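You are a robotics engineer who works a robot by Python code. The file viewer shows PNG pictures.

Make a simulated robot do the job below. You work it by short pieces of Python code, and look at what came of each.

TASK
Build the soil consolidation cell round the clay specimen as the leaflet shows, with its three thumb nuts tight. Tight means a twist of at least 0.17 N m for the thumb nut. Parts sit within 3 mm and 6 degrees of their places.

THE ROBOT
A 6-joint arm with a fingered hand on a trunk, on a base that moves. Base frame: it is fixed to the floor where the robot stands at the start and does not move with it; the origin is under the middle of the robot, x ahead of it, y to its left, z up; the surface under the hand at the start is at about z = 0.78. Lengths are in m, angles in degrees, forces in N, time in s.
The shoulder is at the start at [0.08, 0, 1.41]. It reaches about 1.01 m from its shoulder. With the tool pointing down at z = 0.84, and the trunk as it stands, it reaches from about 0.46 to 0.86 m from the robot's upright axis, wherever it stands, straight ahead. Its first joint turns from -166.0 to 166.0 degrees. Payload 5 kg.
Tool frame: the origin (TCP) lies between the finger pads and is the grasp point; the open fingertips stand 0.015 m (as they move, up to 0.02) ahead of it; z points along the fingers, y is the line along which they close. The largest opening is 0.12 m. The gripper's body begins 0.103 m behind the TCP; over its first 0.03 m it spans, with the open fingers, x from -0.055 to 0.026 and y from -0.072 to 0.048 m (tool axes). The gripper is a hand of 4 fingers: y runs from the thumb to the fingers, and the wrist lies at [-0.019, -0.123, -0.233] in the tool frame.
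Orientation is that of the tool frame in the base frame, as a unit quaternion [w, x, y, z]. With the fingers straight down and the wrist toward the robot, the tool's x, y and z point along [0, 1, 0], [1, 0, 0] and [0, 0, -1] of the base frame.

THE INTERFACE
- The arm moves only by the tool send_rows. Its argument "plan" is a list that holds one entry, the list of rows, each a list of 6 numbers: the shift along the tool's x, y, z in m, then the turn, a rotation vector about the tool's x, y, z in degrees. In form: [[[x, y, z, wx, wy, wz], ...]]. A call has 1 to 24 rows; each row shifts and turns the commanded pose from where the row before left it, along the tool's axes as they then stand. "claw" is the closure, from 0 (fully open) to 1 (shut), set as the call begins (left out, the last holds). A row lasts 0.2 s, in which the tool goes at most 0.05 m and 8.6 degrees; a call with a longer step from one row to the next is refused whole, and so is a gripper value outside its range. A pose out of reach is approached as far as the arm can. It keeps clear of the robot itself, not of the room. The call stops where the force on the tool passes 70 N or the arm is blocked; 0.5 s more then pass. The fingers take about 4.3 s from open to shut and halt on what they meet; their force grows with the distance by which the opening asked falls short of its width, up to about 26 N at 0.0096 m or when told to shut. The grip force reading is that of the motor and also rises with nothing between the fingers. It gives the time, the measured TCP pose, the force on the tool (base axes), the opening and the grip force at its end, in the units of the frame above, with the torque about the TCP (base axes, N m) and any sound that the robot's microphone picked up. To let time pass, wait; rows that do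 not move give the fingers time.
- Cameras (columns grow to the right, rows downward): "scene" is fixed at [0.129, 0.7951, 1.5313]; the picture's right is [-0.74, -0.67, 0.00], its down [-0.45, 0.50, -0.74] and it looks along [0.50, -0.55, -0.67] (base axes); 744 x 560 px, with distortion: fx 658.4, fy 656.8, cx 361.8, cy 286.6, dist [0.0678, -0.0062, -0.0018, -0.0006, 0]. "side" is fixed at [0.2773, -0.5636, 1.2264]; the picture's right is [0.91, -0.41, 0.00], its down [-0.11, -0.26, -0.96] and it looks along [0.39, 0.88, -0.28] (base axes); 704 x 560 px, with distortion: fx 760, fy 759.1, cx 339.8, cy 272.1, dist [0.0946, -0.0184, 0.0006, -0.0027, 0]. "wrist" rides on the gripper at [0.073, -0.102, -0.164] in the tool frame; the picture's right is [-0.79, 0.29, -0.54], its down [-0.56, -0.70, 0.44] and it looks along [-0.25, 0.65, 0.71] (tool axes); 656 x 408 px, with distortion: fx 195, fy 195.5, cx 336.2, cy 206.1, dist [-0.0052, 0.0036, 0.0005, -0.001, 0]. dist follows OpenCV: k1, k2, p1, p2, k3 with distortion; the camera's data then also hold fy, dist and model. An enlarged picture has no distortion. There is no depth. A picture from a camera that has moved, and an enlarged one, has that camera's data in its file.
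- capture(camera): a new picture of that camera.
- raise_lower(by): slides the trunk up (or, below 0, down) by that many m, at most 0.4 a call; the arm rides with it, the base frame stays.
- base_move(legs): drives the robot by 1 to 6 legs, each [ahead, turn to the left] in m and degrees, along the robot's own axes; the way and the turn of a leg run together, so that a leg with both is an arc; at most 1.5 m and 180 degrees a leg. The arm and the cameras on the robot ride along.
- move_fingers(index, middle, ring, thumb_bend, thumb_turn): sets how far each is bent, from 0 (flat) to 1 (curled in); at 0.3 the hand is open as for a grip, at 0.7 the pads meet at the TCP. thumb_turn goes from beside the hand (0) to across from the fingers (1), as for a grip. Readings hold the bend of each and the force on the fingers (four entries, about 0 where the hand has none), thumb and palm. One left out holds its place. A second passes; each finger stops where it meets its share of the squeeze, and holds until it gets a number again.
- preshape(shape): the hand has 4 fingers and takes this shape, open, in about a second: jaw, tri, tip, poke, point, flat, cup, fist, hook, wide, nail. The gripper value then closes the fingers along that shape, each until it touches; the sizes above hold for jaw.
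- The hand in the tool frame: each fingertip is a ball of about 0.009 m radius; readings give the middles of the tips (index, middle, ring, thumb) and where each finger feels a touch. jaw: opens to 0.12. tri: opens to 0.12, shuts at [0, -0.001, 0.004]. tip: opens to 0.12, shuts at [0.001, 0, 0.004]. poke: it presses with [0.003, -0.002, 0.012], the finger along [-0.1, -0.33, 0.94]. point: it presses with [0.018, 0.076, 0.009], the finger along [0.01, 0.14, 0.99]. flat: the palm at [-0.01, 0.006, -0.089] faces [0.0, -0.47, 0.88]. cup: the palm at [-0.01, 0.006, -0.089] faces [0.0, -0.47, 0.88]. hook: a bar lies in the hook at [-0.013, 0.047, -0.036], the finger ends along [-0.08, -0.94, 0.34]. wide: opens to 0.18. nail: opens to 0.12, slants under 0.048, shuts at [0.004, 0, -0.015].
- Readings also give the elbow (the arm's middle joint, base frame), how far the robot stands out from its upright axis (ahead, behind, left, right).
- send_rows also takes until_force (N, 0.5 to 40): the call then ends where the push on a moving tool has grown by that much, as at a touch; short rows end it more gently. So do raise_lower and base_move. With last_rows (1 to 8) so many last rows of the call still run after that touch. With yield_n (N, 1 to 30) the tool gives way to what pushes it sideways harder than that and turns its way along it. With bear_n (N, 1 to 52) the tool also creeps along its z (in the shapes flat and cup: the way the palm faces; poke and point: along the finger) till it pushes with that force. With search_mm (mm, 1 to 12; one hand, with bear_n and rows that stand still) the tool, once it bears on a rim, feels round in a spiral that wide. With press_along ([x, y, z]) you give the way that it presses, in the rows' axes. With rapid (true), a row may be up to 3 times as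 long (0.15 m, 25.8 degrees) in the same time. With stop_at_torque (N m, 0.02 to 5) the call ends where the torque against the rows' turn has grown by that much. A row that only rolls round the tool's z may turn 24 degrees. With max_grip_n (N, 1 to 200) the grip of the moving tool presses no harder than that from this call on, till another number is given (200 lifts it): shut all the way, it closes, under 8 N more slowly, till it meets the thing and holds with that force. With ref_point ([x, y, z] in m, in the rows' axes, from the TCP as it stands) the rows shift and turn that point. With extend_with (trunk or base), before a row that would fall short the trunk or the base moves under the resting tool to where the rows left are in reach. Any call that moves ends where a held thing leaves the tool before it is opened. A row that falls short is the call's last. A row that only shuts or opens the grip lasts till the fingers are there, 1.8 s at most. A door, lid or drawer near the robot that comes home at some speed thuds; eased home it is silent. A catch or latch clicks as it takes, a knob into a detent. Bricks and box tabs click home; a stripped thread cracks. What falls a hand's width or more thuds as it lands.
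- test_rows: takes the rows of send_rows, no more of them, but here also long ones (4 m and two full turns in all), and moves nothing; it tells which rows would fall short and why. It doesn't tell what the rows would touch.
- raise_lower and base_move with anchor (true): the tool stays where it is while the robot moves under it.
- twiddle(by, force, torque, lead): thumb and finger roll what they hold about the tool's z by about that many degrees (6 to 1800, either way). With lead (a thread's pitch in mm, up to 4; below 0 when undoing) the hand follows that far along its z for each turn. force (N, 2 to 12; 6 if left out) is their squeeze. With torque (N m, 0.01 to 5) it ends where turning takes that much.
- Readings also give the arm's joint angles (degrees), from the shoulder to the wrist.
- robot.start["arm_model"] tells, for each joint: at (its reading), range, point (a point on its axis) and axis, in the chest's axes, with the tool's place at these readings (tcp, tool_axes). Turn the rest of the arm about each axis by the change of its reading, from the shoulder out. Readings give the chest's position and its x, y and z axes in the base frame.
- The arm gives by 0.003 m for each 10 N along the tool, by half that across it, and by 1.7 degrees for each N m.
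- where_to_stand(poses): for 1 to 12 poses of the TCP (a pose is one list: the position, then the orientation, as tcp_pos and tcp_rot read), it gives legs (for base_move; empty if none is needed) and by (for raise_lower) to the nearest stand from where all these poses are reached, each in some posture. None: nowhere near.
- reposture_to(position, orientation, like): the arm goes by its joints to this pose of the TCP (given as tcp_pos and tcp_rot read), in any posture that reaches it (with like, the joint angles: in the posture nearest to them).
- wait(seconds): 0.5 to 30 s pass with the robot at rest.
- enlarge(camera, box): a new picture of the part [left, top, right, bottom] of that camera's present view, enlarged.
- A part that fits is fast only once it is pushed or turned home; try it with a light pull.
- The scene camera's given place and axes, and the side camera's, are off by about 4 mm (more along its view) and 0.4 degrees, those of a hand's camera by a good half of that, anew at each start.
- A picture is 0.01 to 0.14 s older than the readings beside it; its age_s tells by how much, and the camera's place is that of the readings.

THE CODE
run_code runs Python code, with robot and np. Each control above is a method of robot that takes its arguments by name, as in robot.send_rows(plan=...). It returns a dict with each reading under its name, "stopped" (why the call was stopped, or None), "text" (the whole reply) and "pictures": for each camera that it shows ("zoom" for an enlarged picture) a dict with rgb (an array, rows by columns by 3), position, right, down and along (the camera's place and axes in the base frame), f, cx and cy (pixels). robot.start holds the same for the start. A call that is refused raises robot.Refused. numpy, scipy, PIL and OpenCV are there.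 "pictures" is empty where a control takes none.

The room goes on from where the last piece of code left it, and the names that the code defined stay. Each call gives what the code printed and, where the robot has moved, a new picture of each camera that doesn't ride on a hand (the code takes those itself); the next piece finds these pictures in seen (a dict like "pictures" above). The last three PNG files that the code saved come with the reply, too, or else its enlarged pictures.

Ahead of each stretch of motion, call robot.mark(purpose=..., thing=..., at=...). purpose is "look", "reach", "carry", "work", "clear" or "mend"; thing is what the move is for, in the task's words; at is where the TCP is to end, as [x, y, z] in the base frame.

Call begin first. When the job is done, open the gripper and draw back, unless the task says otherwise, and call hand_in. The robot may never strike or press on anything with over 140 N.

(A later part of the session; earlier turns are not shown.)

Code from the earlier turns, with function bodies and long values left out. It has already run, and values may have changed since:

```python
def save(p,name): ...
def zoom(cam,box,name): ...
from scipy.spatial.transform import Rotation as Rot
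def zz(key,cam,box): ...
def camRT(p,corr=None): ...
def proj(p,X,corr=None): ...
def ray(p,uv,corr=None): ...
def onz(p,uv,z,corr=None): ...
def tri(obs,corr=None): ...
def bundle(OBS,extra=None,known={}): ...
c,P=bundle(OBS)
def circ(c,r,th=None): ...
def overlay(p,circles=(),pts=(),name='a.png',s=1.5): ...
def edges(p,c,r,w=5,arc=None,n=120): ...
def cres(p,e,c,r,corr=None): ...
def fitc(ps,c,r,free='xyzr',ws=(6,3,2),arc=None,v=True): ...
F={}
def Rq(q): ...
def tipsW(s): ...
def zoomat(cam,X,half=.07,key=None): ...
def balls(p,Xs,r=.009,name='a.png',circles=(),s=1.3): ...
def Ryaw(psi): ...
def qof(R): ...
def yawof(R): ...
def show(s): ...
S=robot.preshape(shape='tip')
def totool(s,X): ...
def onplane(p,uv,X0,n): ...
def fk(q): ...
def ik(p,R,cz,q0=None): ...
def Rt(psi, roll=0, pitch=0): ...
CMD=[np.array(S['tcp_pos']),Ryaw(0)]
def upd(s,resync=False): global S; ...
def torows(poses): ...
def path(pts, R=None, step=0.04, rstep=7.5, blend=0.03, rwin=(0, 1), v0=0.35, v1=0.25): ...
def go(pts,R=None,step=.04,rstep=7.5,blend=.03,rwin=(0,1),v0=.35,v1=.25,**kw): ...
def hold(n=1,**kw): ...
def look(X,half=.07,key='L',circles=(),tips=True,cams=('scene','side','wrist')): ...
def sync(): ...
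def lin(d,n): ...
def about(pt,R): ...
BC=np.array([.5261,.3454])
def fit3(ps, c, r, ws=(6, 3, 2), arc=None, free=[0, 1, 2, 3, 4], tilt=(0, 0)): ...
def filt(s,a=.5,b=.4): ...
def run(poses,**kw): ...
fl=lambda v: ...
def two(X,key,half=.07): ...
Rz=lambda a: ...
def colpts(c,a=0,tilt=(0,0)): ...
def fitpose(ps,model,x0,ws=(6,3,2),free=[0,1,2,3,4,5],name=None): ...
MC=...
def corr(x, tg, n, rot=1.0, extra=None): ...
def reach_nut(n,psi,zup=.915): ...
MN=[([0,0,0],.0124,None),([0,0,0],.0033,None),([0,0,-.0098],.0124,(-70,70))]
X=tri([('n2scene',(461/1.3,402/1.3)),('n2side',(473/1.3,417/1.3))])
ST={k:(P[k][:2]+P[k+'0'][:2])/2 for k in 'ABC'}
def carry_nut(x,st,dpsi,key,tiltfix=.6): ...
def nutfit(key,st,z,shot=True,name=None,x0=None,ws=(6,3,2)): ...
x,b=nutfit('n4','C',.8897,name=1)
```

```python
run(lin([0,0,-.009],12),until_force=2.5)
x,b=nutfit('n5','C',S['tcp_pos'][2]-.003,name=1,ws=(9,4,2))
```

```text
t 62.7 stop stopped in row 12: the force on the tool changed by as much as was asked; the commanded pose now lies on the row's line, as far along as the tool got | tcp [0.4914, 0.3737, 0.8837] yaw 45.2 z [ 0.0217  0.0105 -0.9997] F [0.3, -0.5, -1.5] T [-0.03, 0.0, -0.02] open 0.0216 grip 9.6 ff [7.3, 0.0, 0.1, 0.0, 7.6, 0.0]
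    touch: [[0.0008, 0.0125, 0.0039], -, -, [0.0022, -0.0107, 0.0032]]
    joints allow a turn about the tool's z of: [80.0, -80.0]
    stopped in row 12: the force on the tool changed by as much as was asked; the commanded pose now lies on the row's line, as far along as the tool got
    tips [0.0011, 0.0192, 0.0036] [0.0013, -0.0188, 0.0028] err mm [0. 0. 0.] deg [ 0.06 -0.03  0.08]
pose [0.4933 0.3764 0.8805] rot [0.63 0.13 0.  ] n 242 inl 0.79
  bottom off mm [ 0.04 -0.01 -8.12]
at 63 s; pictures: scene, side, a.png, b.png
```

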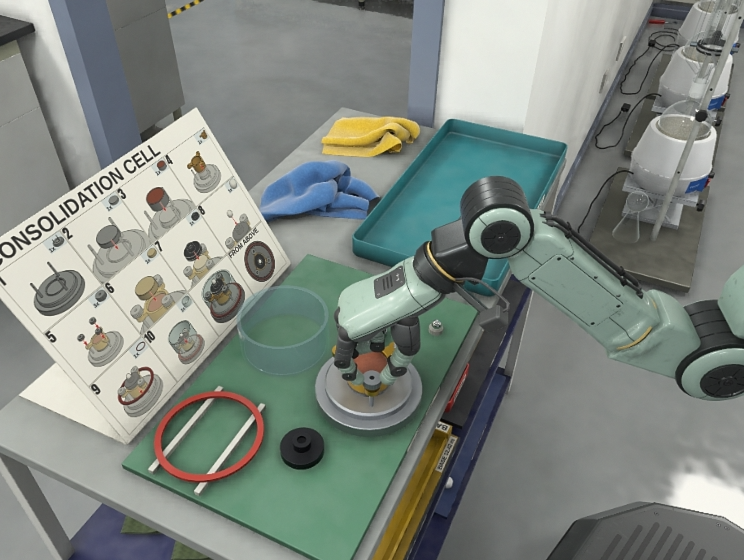

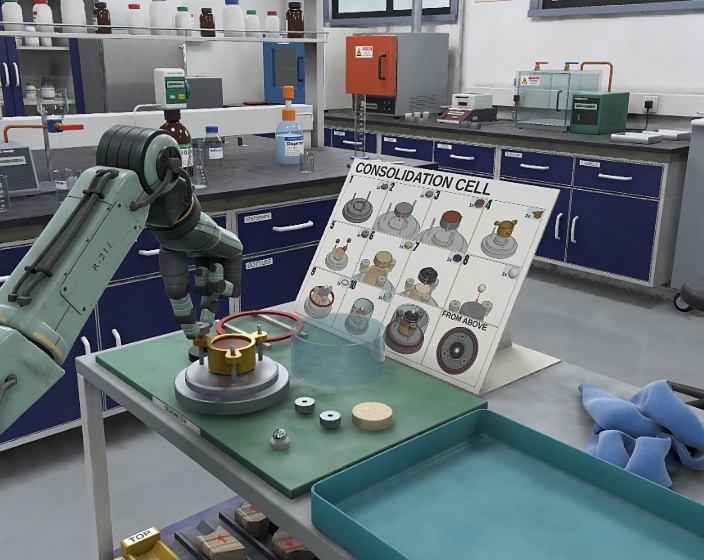

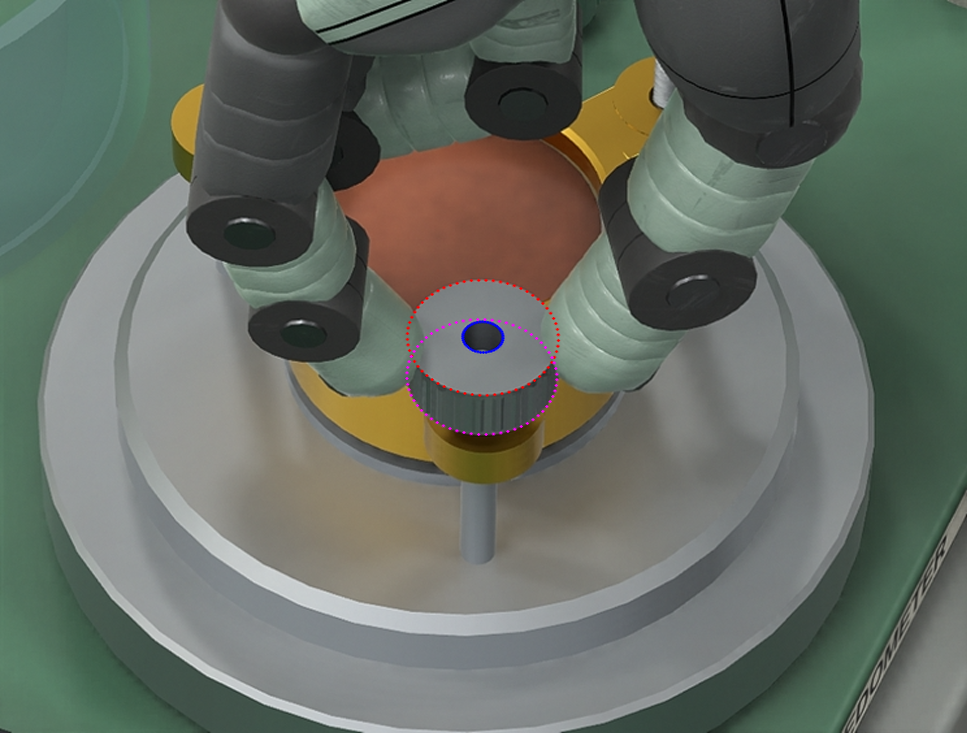

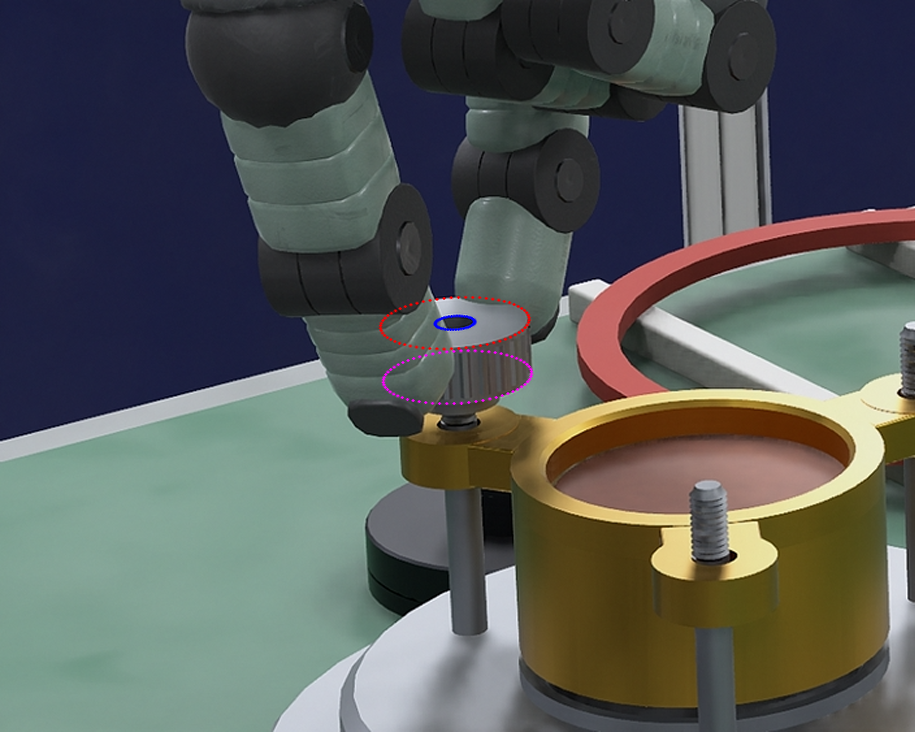

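```python
print(totool(S,x[:3]))
robot.mark(purpose='work',thing='thumb nut',at=fl(np.r_[ST['C'],.876]))
Rn=Rt(45.2)
tg=CMD[0]+[.0012,.0012,-.004]
run([(CMD[0],CMD[1]),(CMD[0],CMD[1])]+path([tg],Rn,step=.003),claw=.72)
s=robot.twiddle(by=720,force=6,torque=.24,lead=1.0);upd(s);CMD[0]=np.array(s['tcp_pos'])
x,b=nutfit('n6','C',.879,name=1,ws=(12,4,2))
```

```text
[0.0006 0.0032 0.0033]
t 64.7 stop None | tcp [0.4926, 0.3752, 0.8804] yaw 45.3 z [ 0.0037 -0.0015 -1.    ] F [-0.2, -0.9, 0.9] T [0.01, 0.01, 0.02] open 0.0338 grip 0.0 ff [0.0, 0.0, 0.1, 0.0, 0.0, 0.1]
    joints allow a turn about the tool's z of: [80.0, -80.0]
    tips [0.0002, 0.0258, 0.0047] [-0.0008, -0.0265, 0.0052] err mm [0.  0.3 0.7] deg [-0.09 -0.21  0.13]
t 103.2 stop None | tcp [0.4932, 0.3752, 0.8781] yaw 45.3 z [ 0.0037 -0.0015 -1.    ] F [-0.2, 0.0, 0.3] T [0.04, 0.02, 0.01] open 0.0224 grip 0.0 ff [0.0, 0.0, 0.0, 0.0, 0.0, 0.1]
    mean force: [-0.22, -0.42, 0.13]
    fingers rolled: 718.0
    strokes: 18
    tips [0.0085, 0.0209, 0.0056] [-0.0073, -0.0241, 0.0036] err mm [ 0.6  0.1 -2. ] deg [-0.05 -0.13  0.08]
pose [0.4933 0.3765 0.8774] rot [0.28 0.48 0.  ] n 234 inl 0.82
  bottom off mm [ -0.04  -0.05 -11.16]
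at 103 s; pictures: scene, side, a.png, b.png
```

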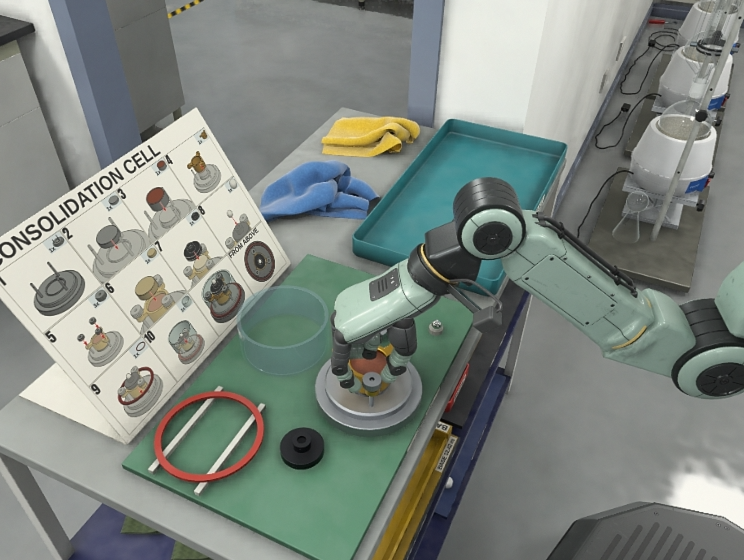

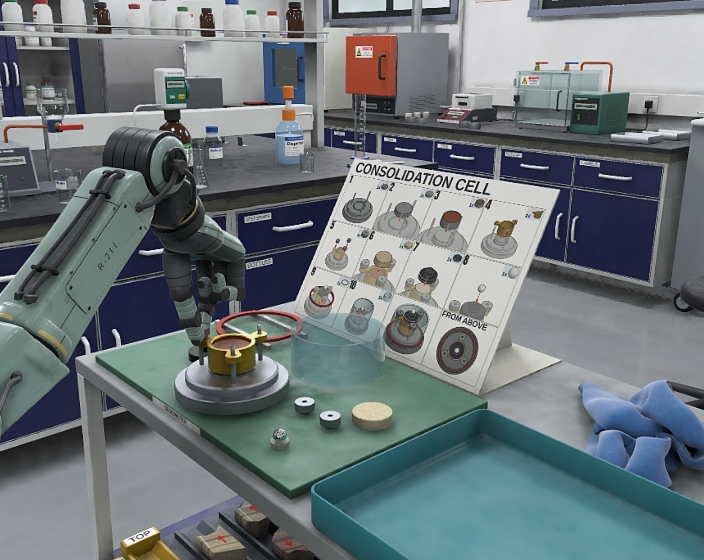

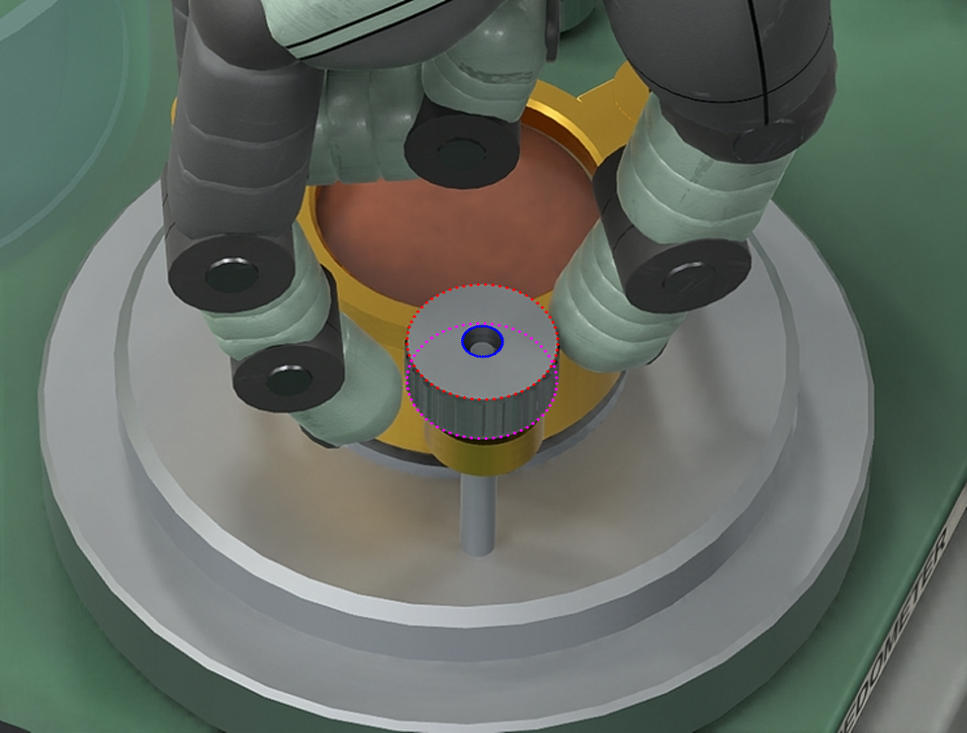

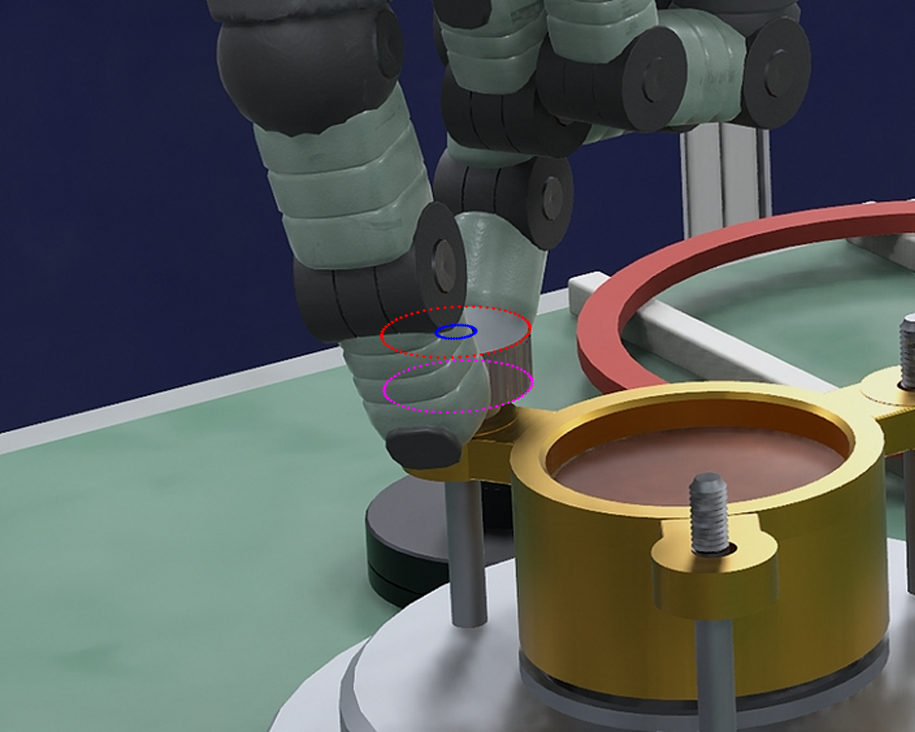

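```python
s=robot.twiddle(by=480,force=6,torque=.24,lead=1.0);upd(s);CMD[0]=np.array(s['tcp_pos'])
x,b=nutfit('n7','C',.8765,name=1,ws=(8,4,2))
xc=fitpose(two(np.r_[BC,.86],'k8'),MC,[.5261,.3454,.8625,0,0,0.01])
```

```text
t 131.9 stop None | tcp [0.4925, 0.3762, 0.877] yaw 45.3 z [ 0.0037 -0.0015 -1.    ] F [1.0, -0.1, 0.2] T [-0.01, 0.04, -0.01] open 0.0216 grip 0.0 ff [0.1, 0.1, 0.0, 0.0, 0.0, 0.0]
    mean force: [-1.23, -1.61, 0.01]
    fingers rolled: 481.0
    strokes: 13
    tips [0.0069, 0.0217, 0.005] [-0.0058, -0.0228, 0.0035] err mm [-0.7  1.  -1.1] deg [-0.05 -0.13  0.08]
pose [0.4933 0.3766 0.8755] rot [0.4  0.68 0.  ] n 232 inl 0.84
  bottom off mm [ -0.13   0.07 -13.07]
pose [0.5253 0.3451 0.8629] rot [-1.24 -1.89  0.32] n 780 inl 0.75
at 132 s; pictures: scene, side, a.png, b.png
```

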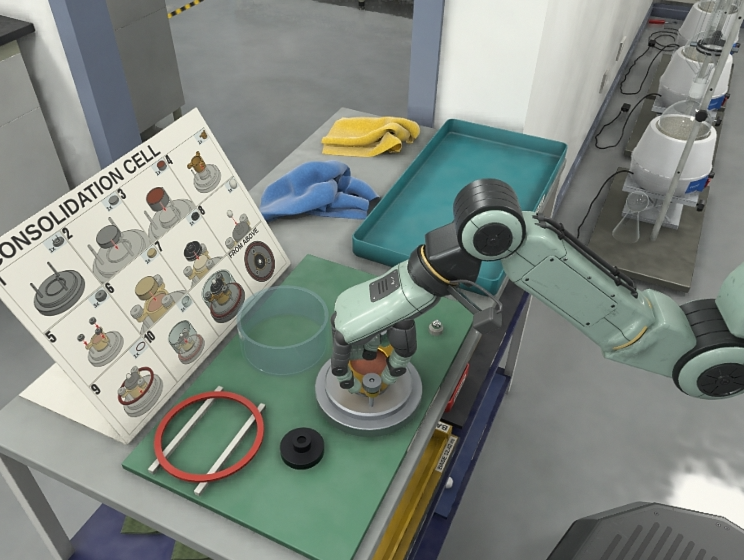

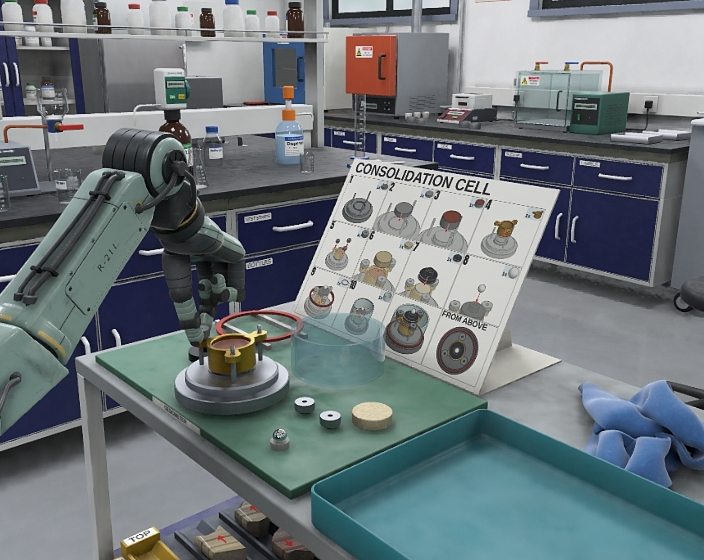

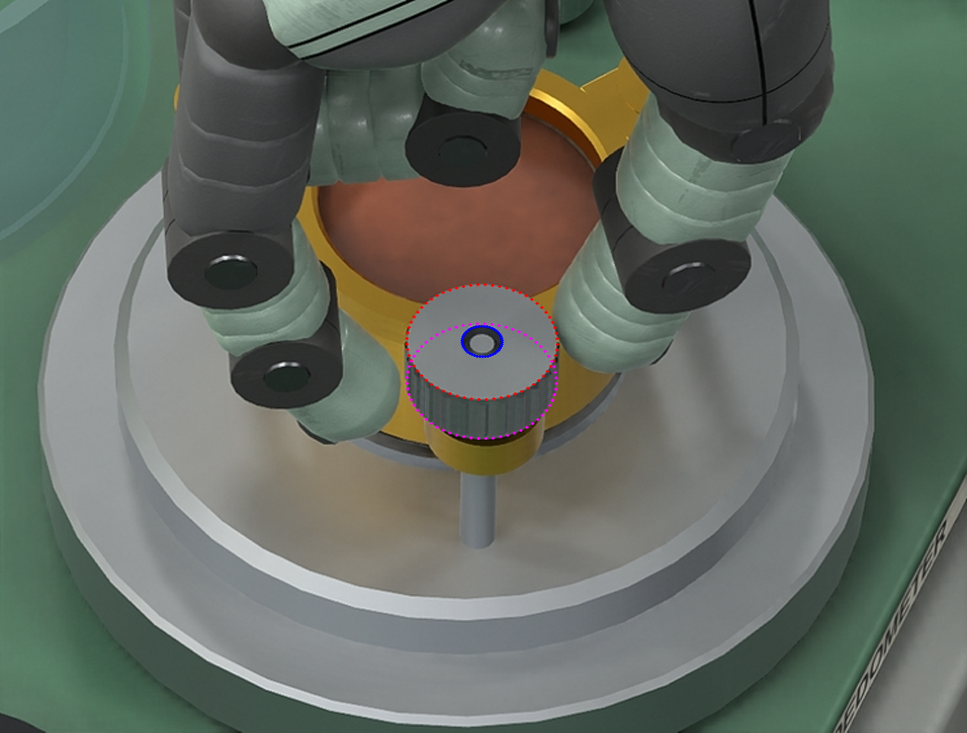

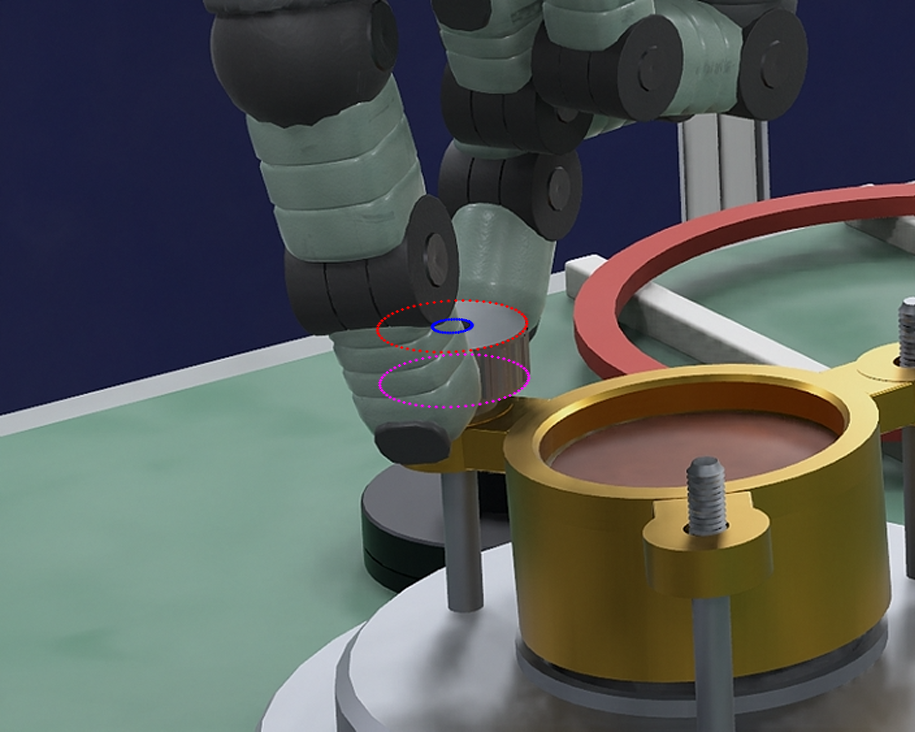

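```python
robot.mark(purpose='mend',thing='thumb nut',at=fl(CMD[0]))
s=robot.twiddle(by=-240,force=6);upd(s);CMD[0]=(CMD[0]+np.array(s['tcp_pos']))/2
x,b=nutfit('n8','C',.8765,name=1,ws=(8,4,2))
xc=fitpose(two(np.r_[BC,.86],'k8'),MC,[.5261,.3454,.8625,0,0,0.01])
```

```text
t 150.8 stop None | tcp [0.4926, 0.3761, 0.877] yaw 45.3 z [ 0.0037 -0.0015 -1.    ] F [0.1, 0.2, 0.2] T [0.03, 0.02, -0.01] open 0.0273 grip 0.1 ff [0.0, 0.0, 0.1, 0.1, 0.0, 0.0]
    mean force: [-0.09, -0.54, 0.07]
    fingers rolled: -238.0
    strokes: 8
    tips [0.0008, 0.0232, 0.0055] [0.0002, -0.0248, 0.0043] err mm [ 0.1 -0.1  0. ] deg [-0.05 -0.13  0.08]
pose [0.4933 0.3765 0.8764] rot [0.59 0.28 0.  ] n 263 inl 0.83
  bottom off mm [ -0.01   0.08 -12.18]
pose [0.526  0.3454 0.8625] rot [-0.03 -0.28 -0.7 ] n 804 inl 0.74
at 151 s; pictures: scene, side, a.png, b.png
```

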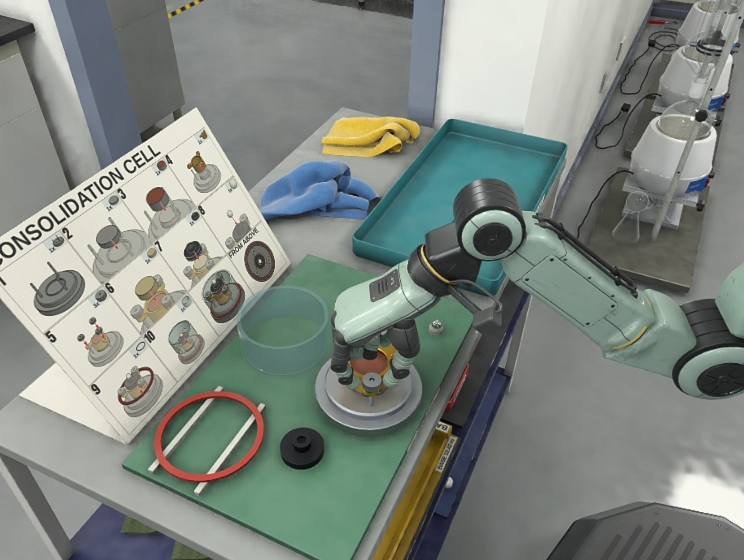

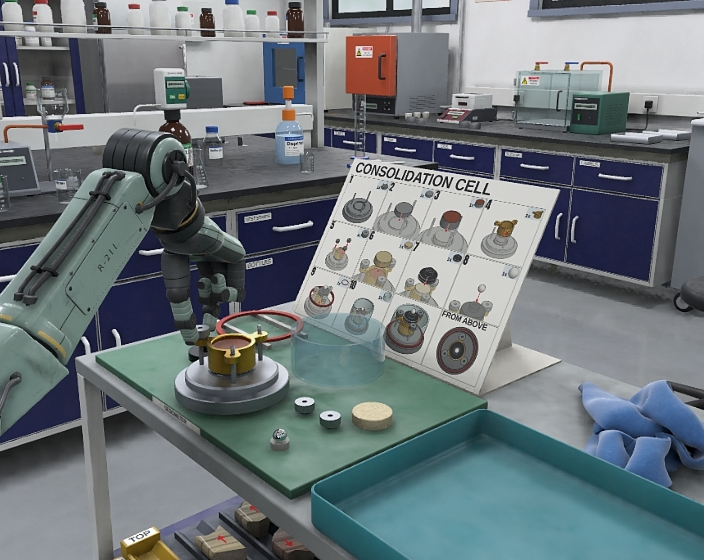

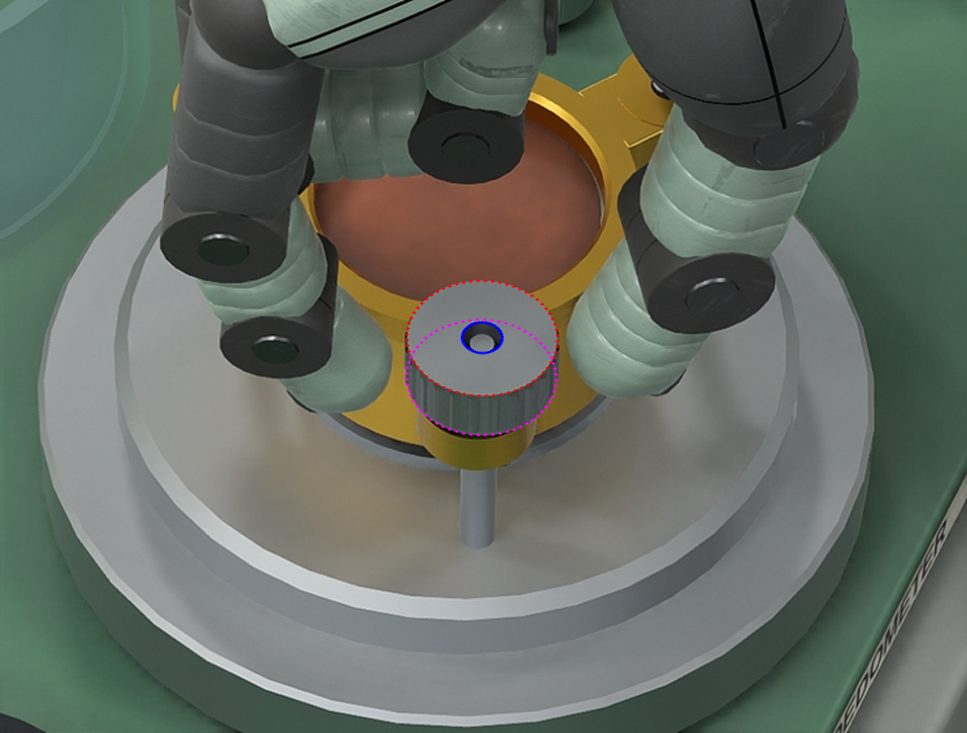

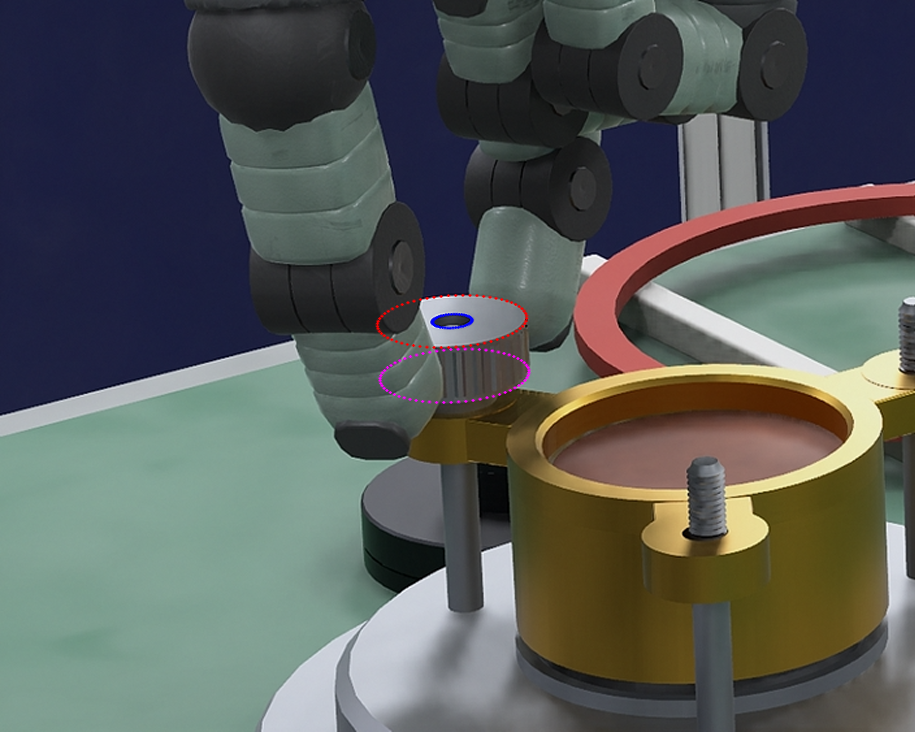

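```python
def fetch_nut(n,psi,key):
    robot.mark(purpose='clear',thing='thumb nut',at=fl(np.r_[CMD[0][:2],.915]))
    hold(1,claw=.70)
    Rn=Rt(psi,0,0);tgt=np.r_[F[n][:2],.8078]-Rn@[.0008,.0018,0]
    robot.mark(purpose='reach',thing='thumb nut',at=fl(tgt))
    go([np.r_[CMD[0][:2],.92],np.r_[tgt[:2],.91],tgt+[0,0,.012]],Rn,step=.03,blend=.022,rwin=(.15,.85),v1=.2)
    go([tgt],step=.006,v0=.8,v1=.3)
    look(F[n][:3]+[0,0,.01],half=.05,key=key,circles=[(F[n][:3],F[n][3])]);
fetch_nut('N2',48,'m1')
```

```text
t 151.6 stop None | tcp [0.4926, 0.3762, 0.8771] yaw 45.3 z [ 0.0037 -0.0015 -1.    ] F [-0.5, 0.3, -0.5] T [-0.04, 0.01, 0.02] open 0.0333 grip 0.1 ff [0.0, 0.1, 0.1, 0.0, 0.1, 0.1]
    mean force: [0.23, 0.17, 0.43]
    joints allow a turn about the tool's z of: [80.0, -80.0]
    tips [0.0004, 0.0269, 0.0053] [0.0003, -0.0278, 0.0031] err mm [0.  0.  0.1] deg [-0.05 -0.13  0.08]
t 154.5 stop None | tcp [0.589, 0.2464, 0.82] yaw 47.7 z [-0.0014 -0.0037 -1.    ] F [-1.3, -0.7, 0.1] T [-0.01, -0.03, 0.0] open 0.0333 grip 0.1 ff [0.0, 0.1, 0.0, 0.1, 0.1, 0.1]
    joints allow a turn about the tool's z of: [110.0, -80.0]
    tips [0.0004, 0.0269, 0.0053] [0.0003, -0.0278, 0.0031] err mm [-1.3 -1.4  0.2] deg [-0.21  0.08 -0.31]
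t 155.6 stop None | tcp [0.5899, 0.2481, 0.8086] yaw 47.7 z [ 0.0019 -0.0007 -1.    ] F [1.8, -0.4, 3.2] T [0.04, -0.06, -0.04] open 0.034 grip 0.1 ff [2.3, 0.0, 0.0, 0.1, 0.0, 0.0]
    touch: [[0.0037, 0.0293, 0.0162], -, -, -]
    joints allow a turn about the tool's z of: [120.0, -90.0]
    tips [0.0014, 0.0254, 0.005] [0.0003, -0.0278, 0.0031] err mm [-0.4  0.3  0.8] deg [ 0.04 -0.14 -0.22]
at 156 s; pictures: scene, side, a.png, b.png, c.png
```

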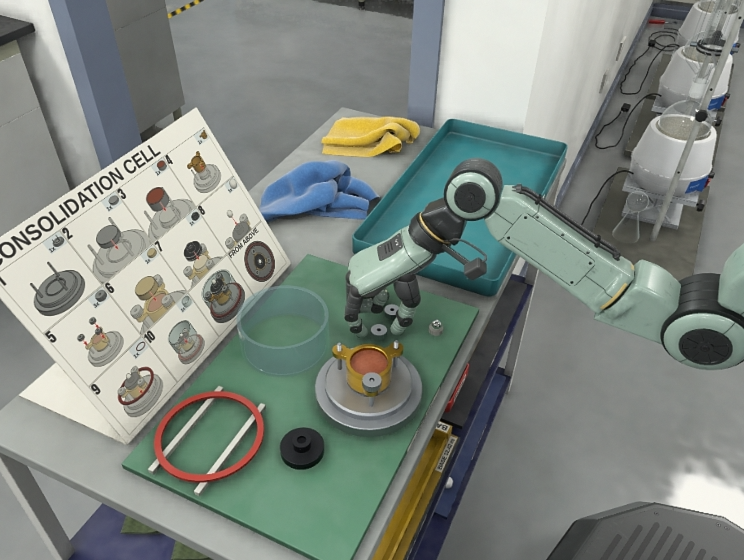

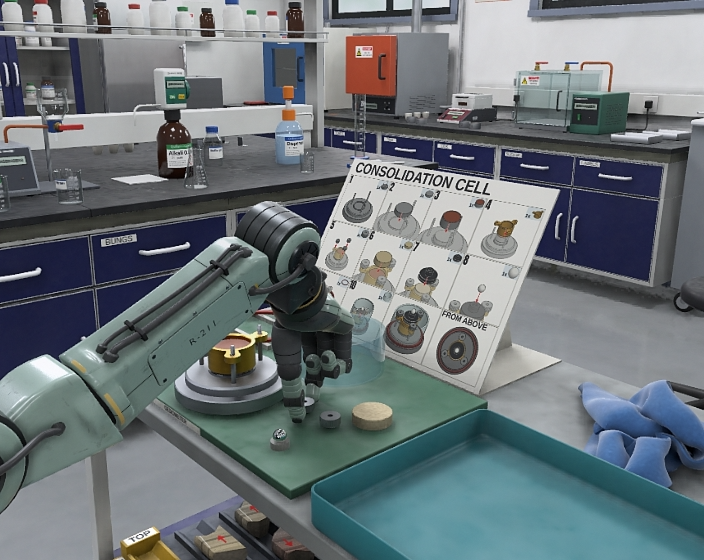

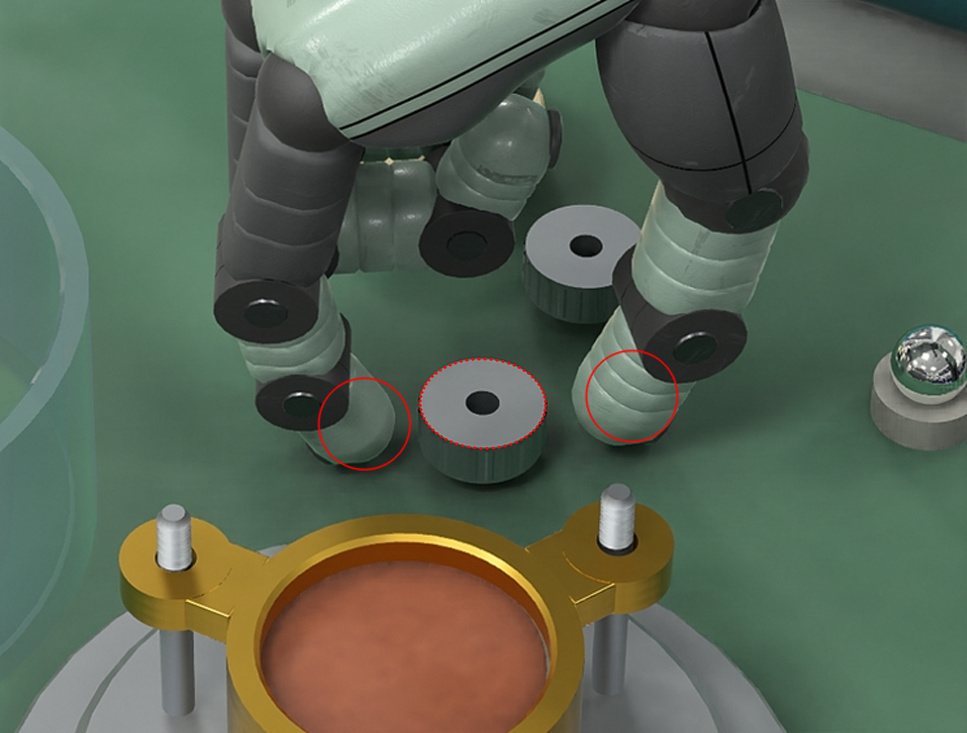

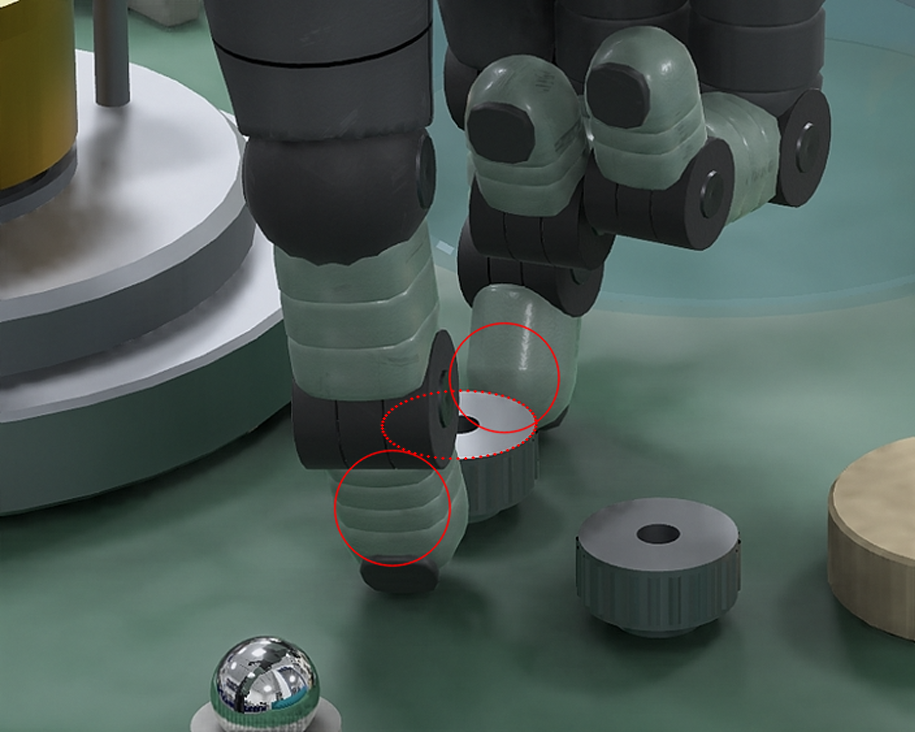

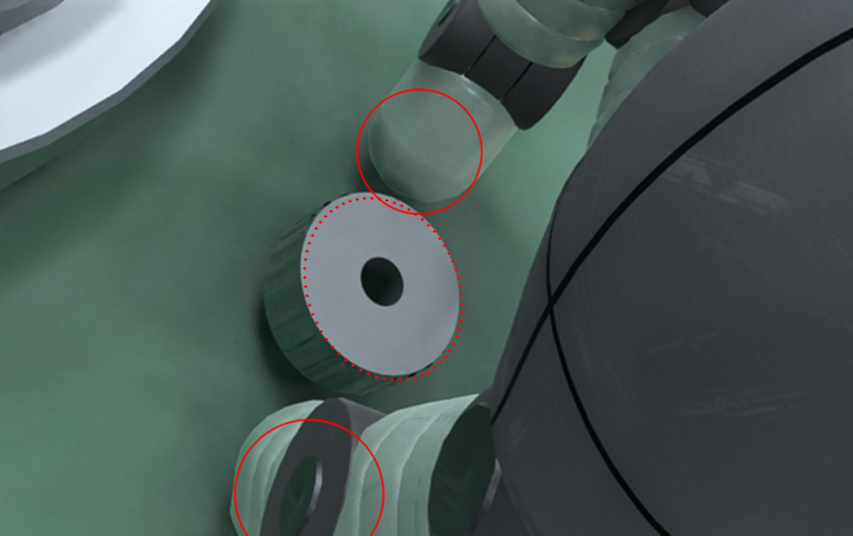

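```python
run(lin([0,0,.0009],1)*6,claw=1,max_grip_n=9)
def held_nut(n,key):
    ps=two(F[n][:3]+[0,0,.01],key,.05)
    return fitpose(ps,MN,np.r_[F[n][:3],0,0,0],free=[0,1,2,3,4],ws=(12,5,3,2),name=1)
x=held_nut('N2','m2');print(totool(S,x[:3]))
if S['gripper_force']>7 and .018<S['opening']<.027 and np.linalg.norm(x[3:])<.06:
    carry_nut(x,'A',52,'m3',tiltfix=.5)
    x,b=nutfit('m3','A',.8935,shot=False,ws=(12,5,3,2))
```

```text
t 157.8 stop None | tcp [0.5898, 0.2479, 0.809] yaw 47.7 z [ 0.0011 -0.0026 -1.    ] F [-0.1, 0.0, 0.9] T [0.0, -0.01, 0.03] open 0.0184 grip 4.3 ff [6.4, 0.0, 0.0, 0.1, 4.5, 0.0]
    mean force: [0.04, 0.27, 1.35]
    touch: [[0.0029, 0.0138, 0.0076], -, -, [0.0019, -0.0132, 0.0028]]
    joints allow a turn about the tool's z of: [120.0, -90.0]
    tips [0.0019, 0.0183, 0.0045] [0.0, -0.0207, 0.0025] err mm [-0.3 -0.1 -0.1] deg [-0.08 -0.04 -0.13]
pose [0.5895 0.2491 0.8064] rot [-0.2   0.63  0.  ] n 200 inl 0.87
[0.001  0.0007 0.0026]
at 158 s; pictures: scene, side, a.png, b.png
```

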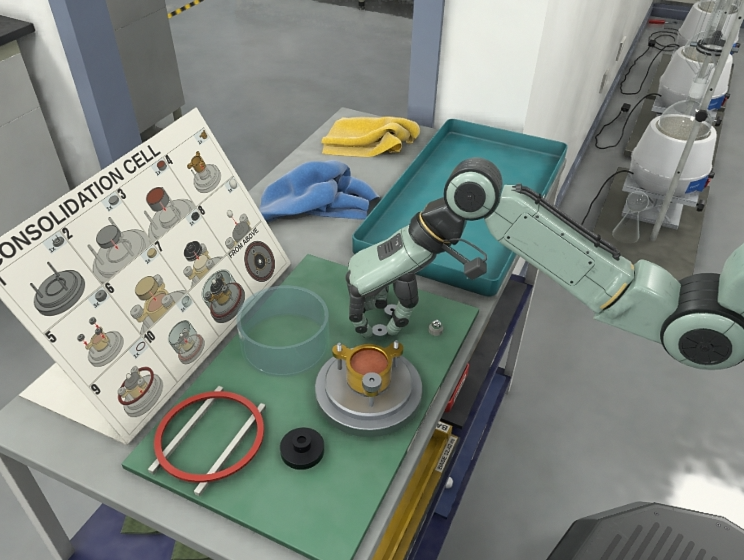

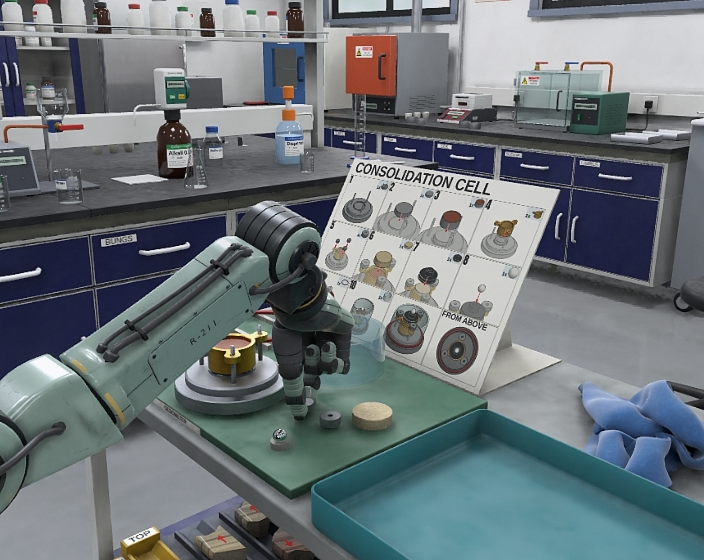

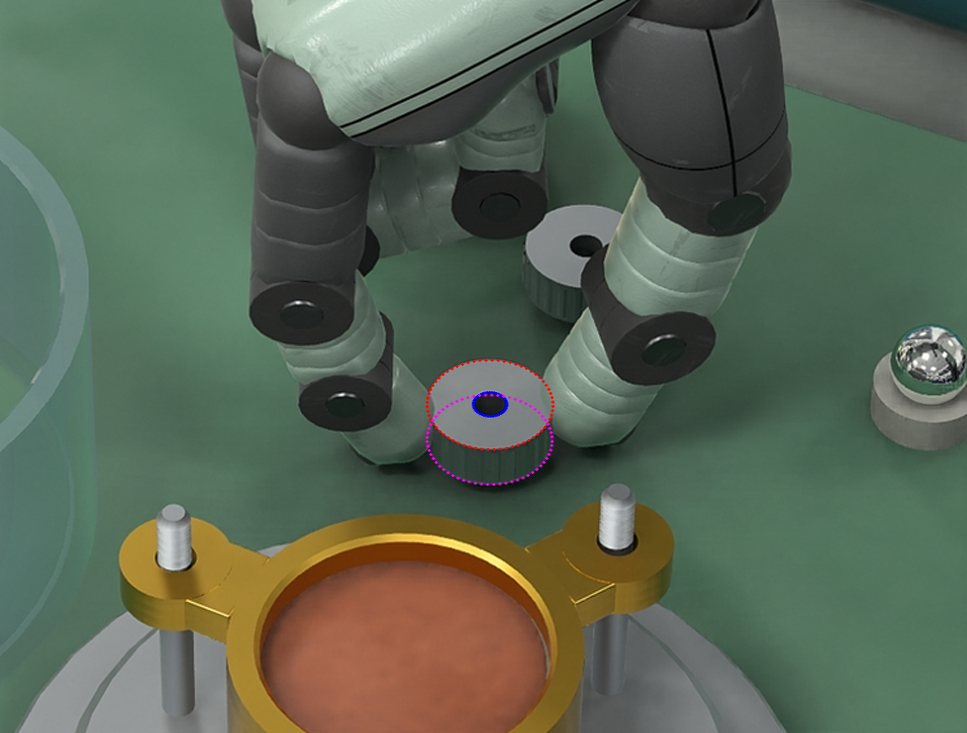

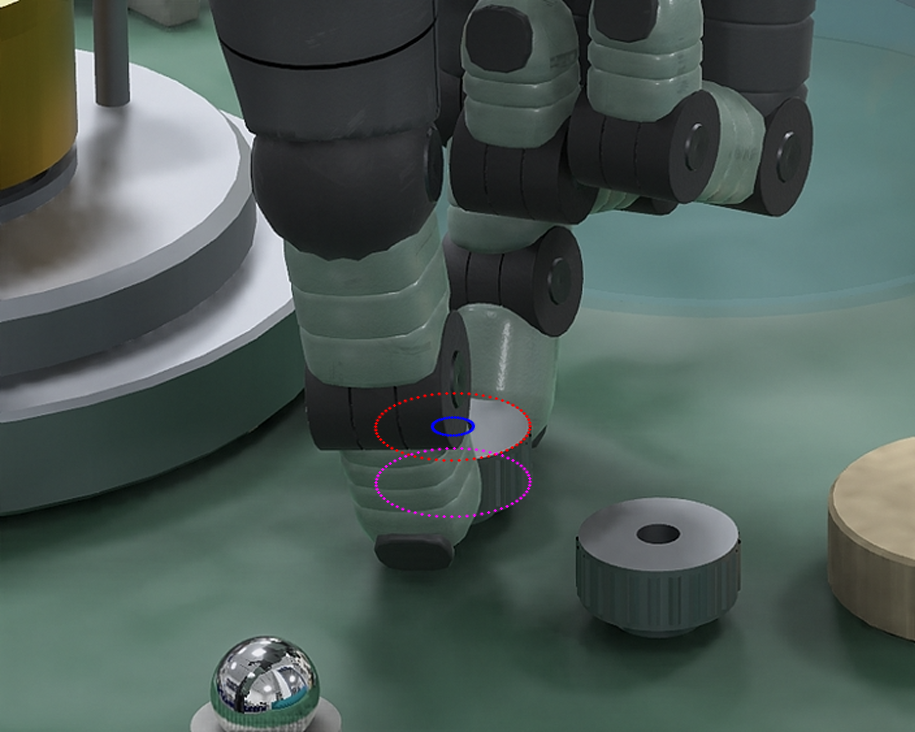

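```python
hold(2)
x=held_nut('N2','m2');print(totool(S,x[:3]))
if min(S['finger forces'][0],S['finger forces'][4])>4 and np.linalg.norm(x[3:])<.08:
    carry_nut(x,'A',52,'m3',tiltfix=.5)
    x,b=nutfit('m3','A',.8935,shot=False,ws=(12,5,3,2))
```

```text
t 158.3 stop None | tcp [0.5899, 0.248, 0.809] yaw 47.7 z [ 0.0011 -0.0026 -1.    ] F [0.3, -0.5, 1.3] T [0.0, -0.02, -0.02] open 0.0184 grip 4.1 ff [6.3, 0.1, 0.0, 0.0, 4.7, 0.1]
    mean force: [-0.31, -0.55, 1.19]
    touch: [[0.0029, 0.0137, 0.0081], -, -, [0.001, -0.0123, 0.0032]]
    joints allow a turn about the tool's z of: [120.0, -90.0]
    tips [0.0019, 0.0183, 0.0045] [0.0, -0.0207, 0.0025] err mm [-0.   0.1 -0. ] deg [-0.05 -0.03 -0.08]
pose [0.5895 0.2491 0.8064] rot [-0.08  0.41  0.  ] n 199 inl 0.88
[0.001  0.0006 0.0026]
t 161.4 stop None | tcp [0.571, 0.3577, 0.8945] yaw 99.9 z [-0.0003  0.004  -1.    ] F [-0.3, 0.4, -1.0] T [0.0, 0.03, -0.01] open 0.0172 grip 4.2 ff [4.2, 0.0, 0.0, 0.0, 4.1, 0.1]
    touch: [[0.0008, 0.0119, 0.0057], -, -, [0.0024, -0.0137, 0.0035]]
    joints allow a turn about the tool's z of: [140.0, -30.0]
    tips [0.0023, 0.0174, 0.0062] [0.0007, -0.0211, 0.0038] err mm [ 0.6  0.  -1.7] deg [0.07 0.24 0.17]
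pose [0.5703 0.3569 0.8936] rot [ 0.06 -0.19  0.  ] n 204 inl 0.84
  bottom off mm [ 1.06 -1.23  5.  ]
at 161 s; pictures: scene, side, a.png, b.png, c.png
```

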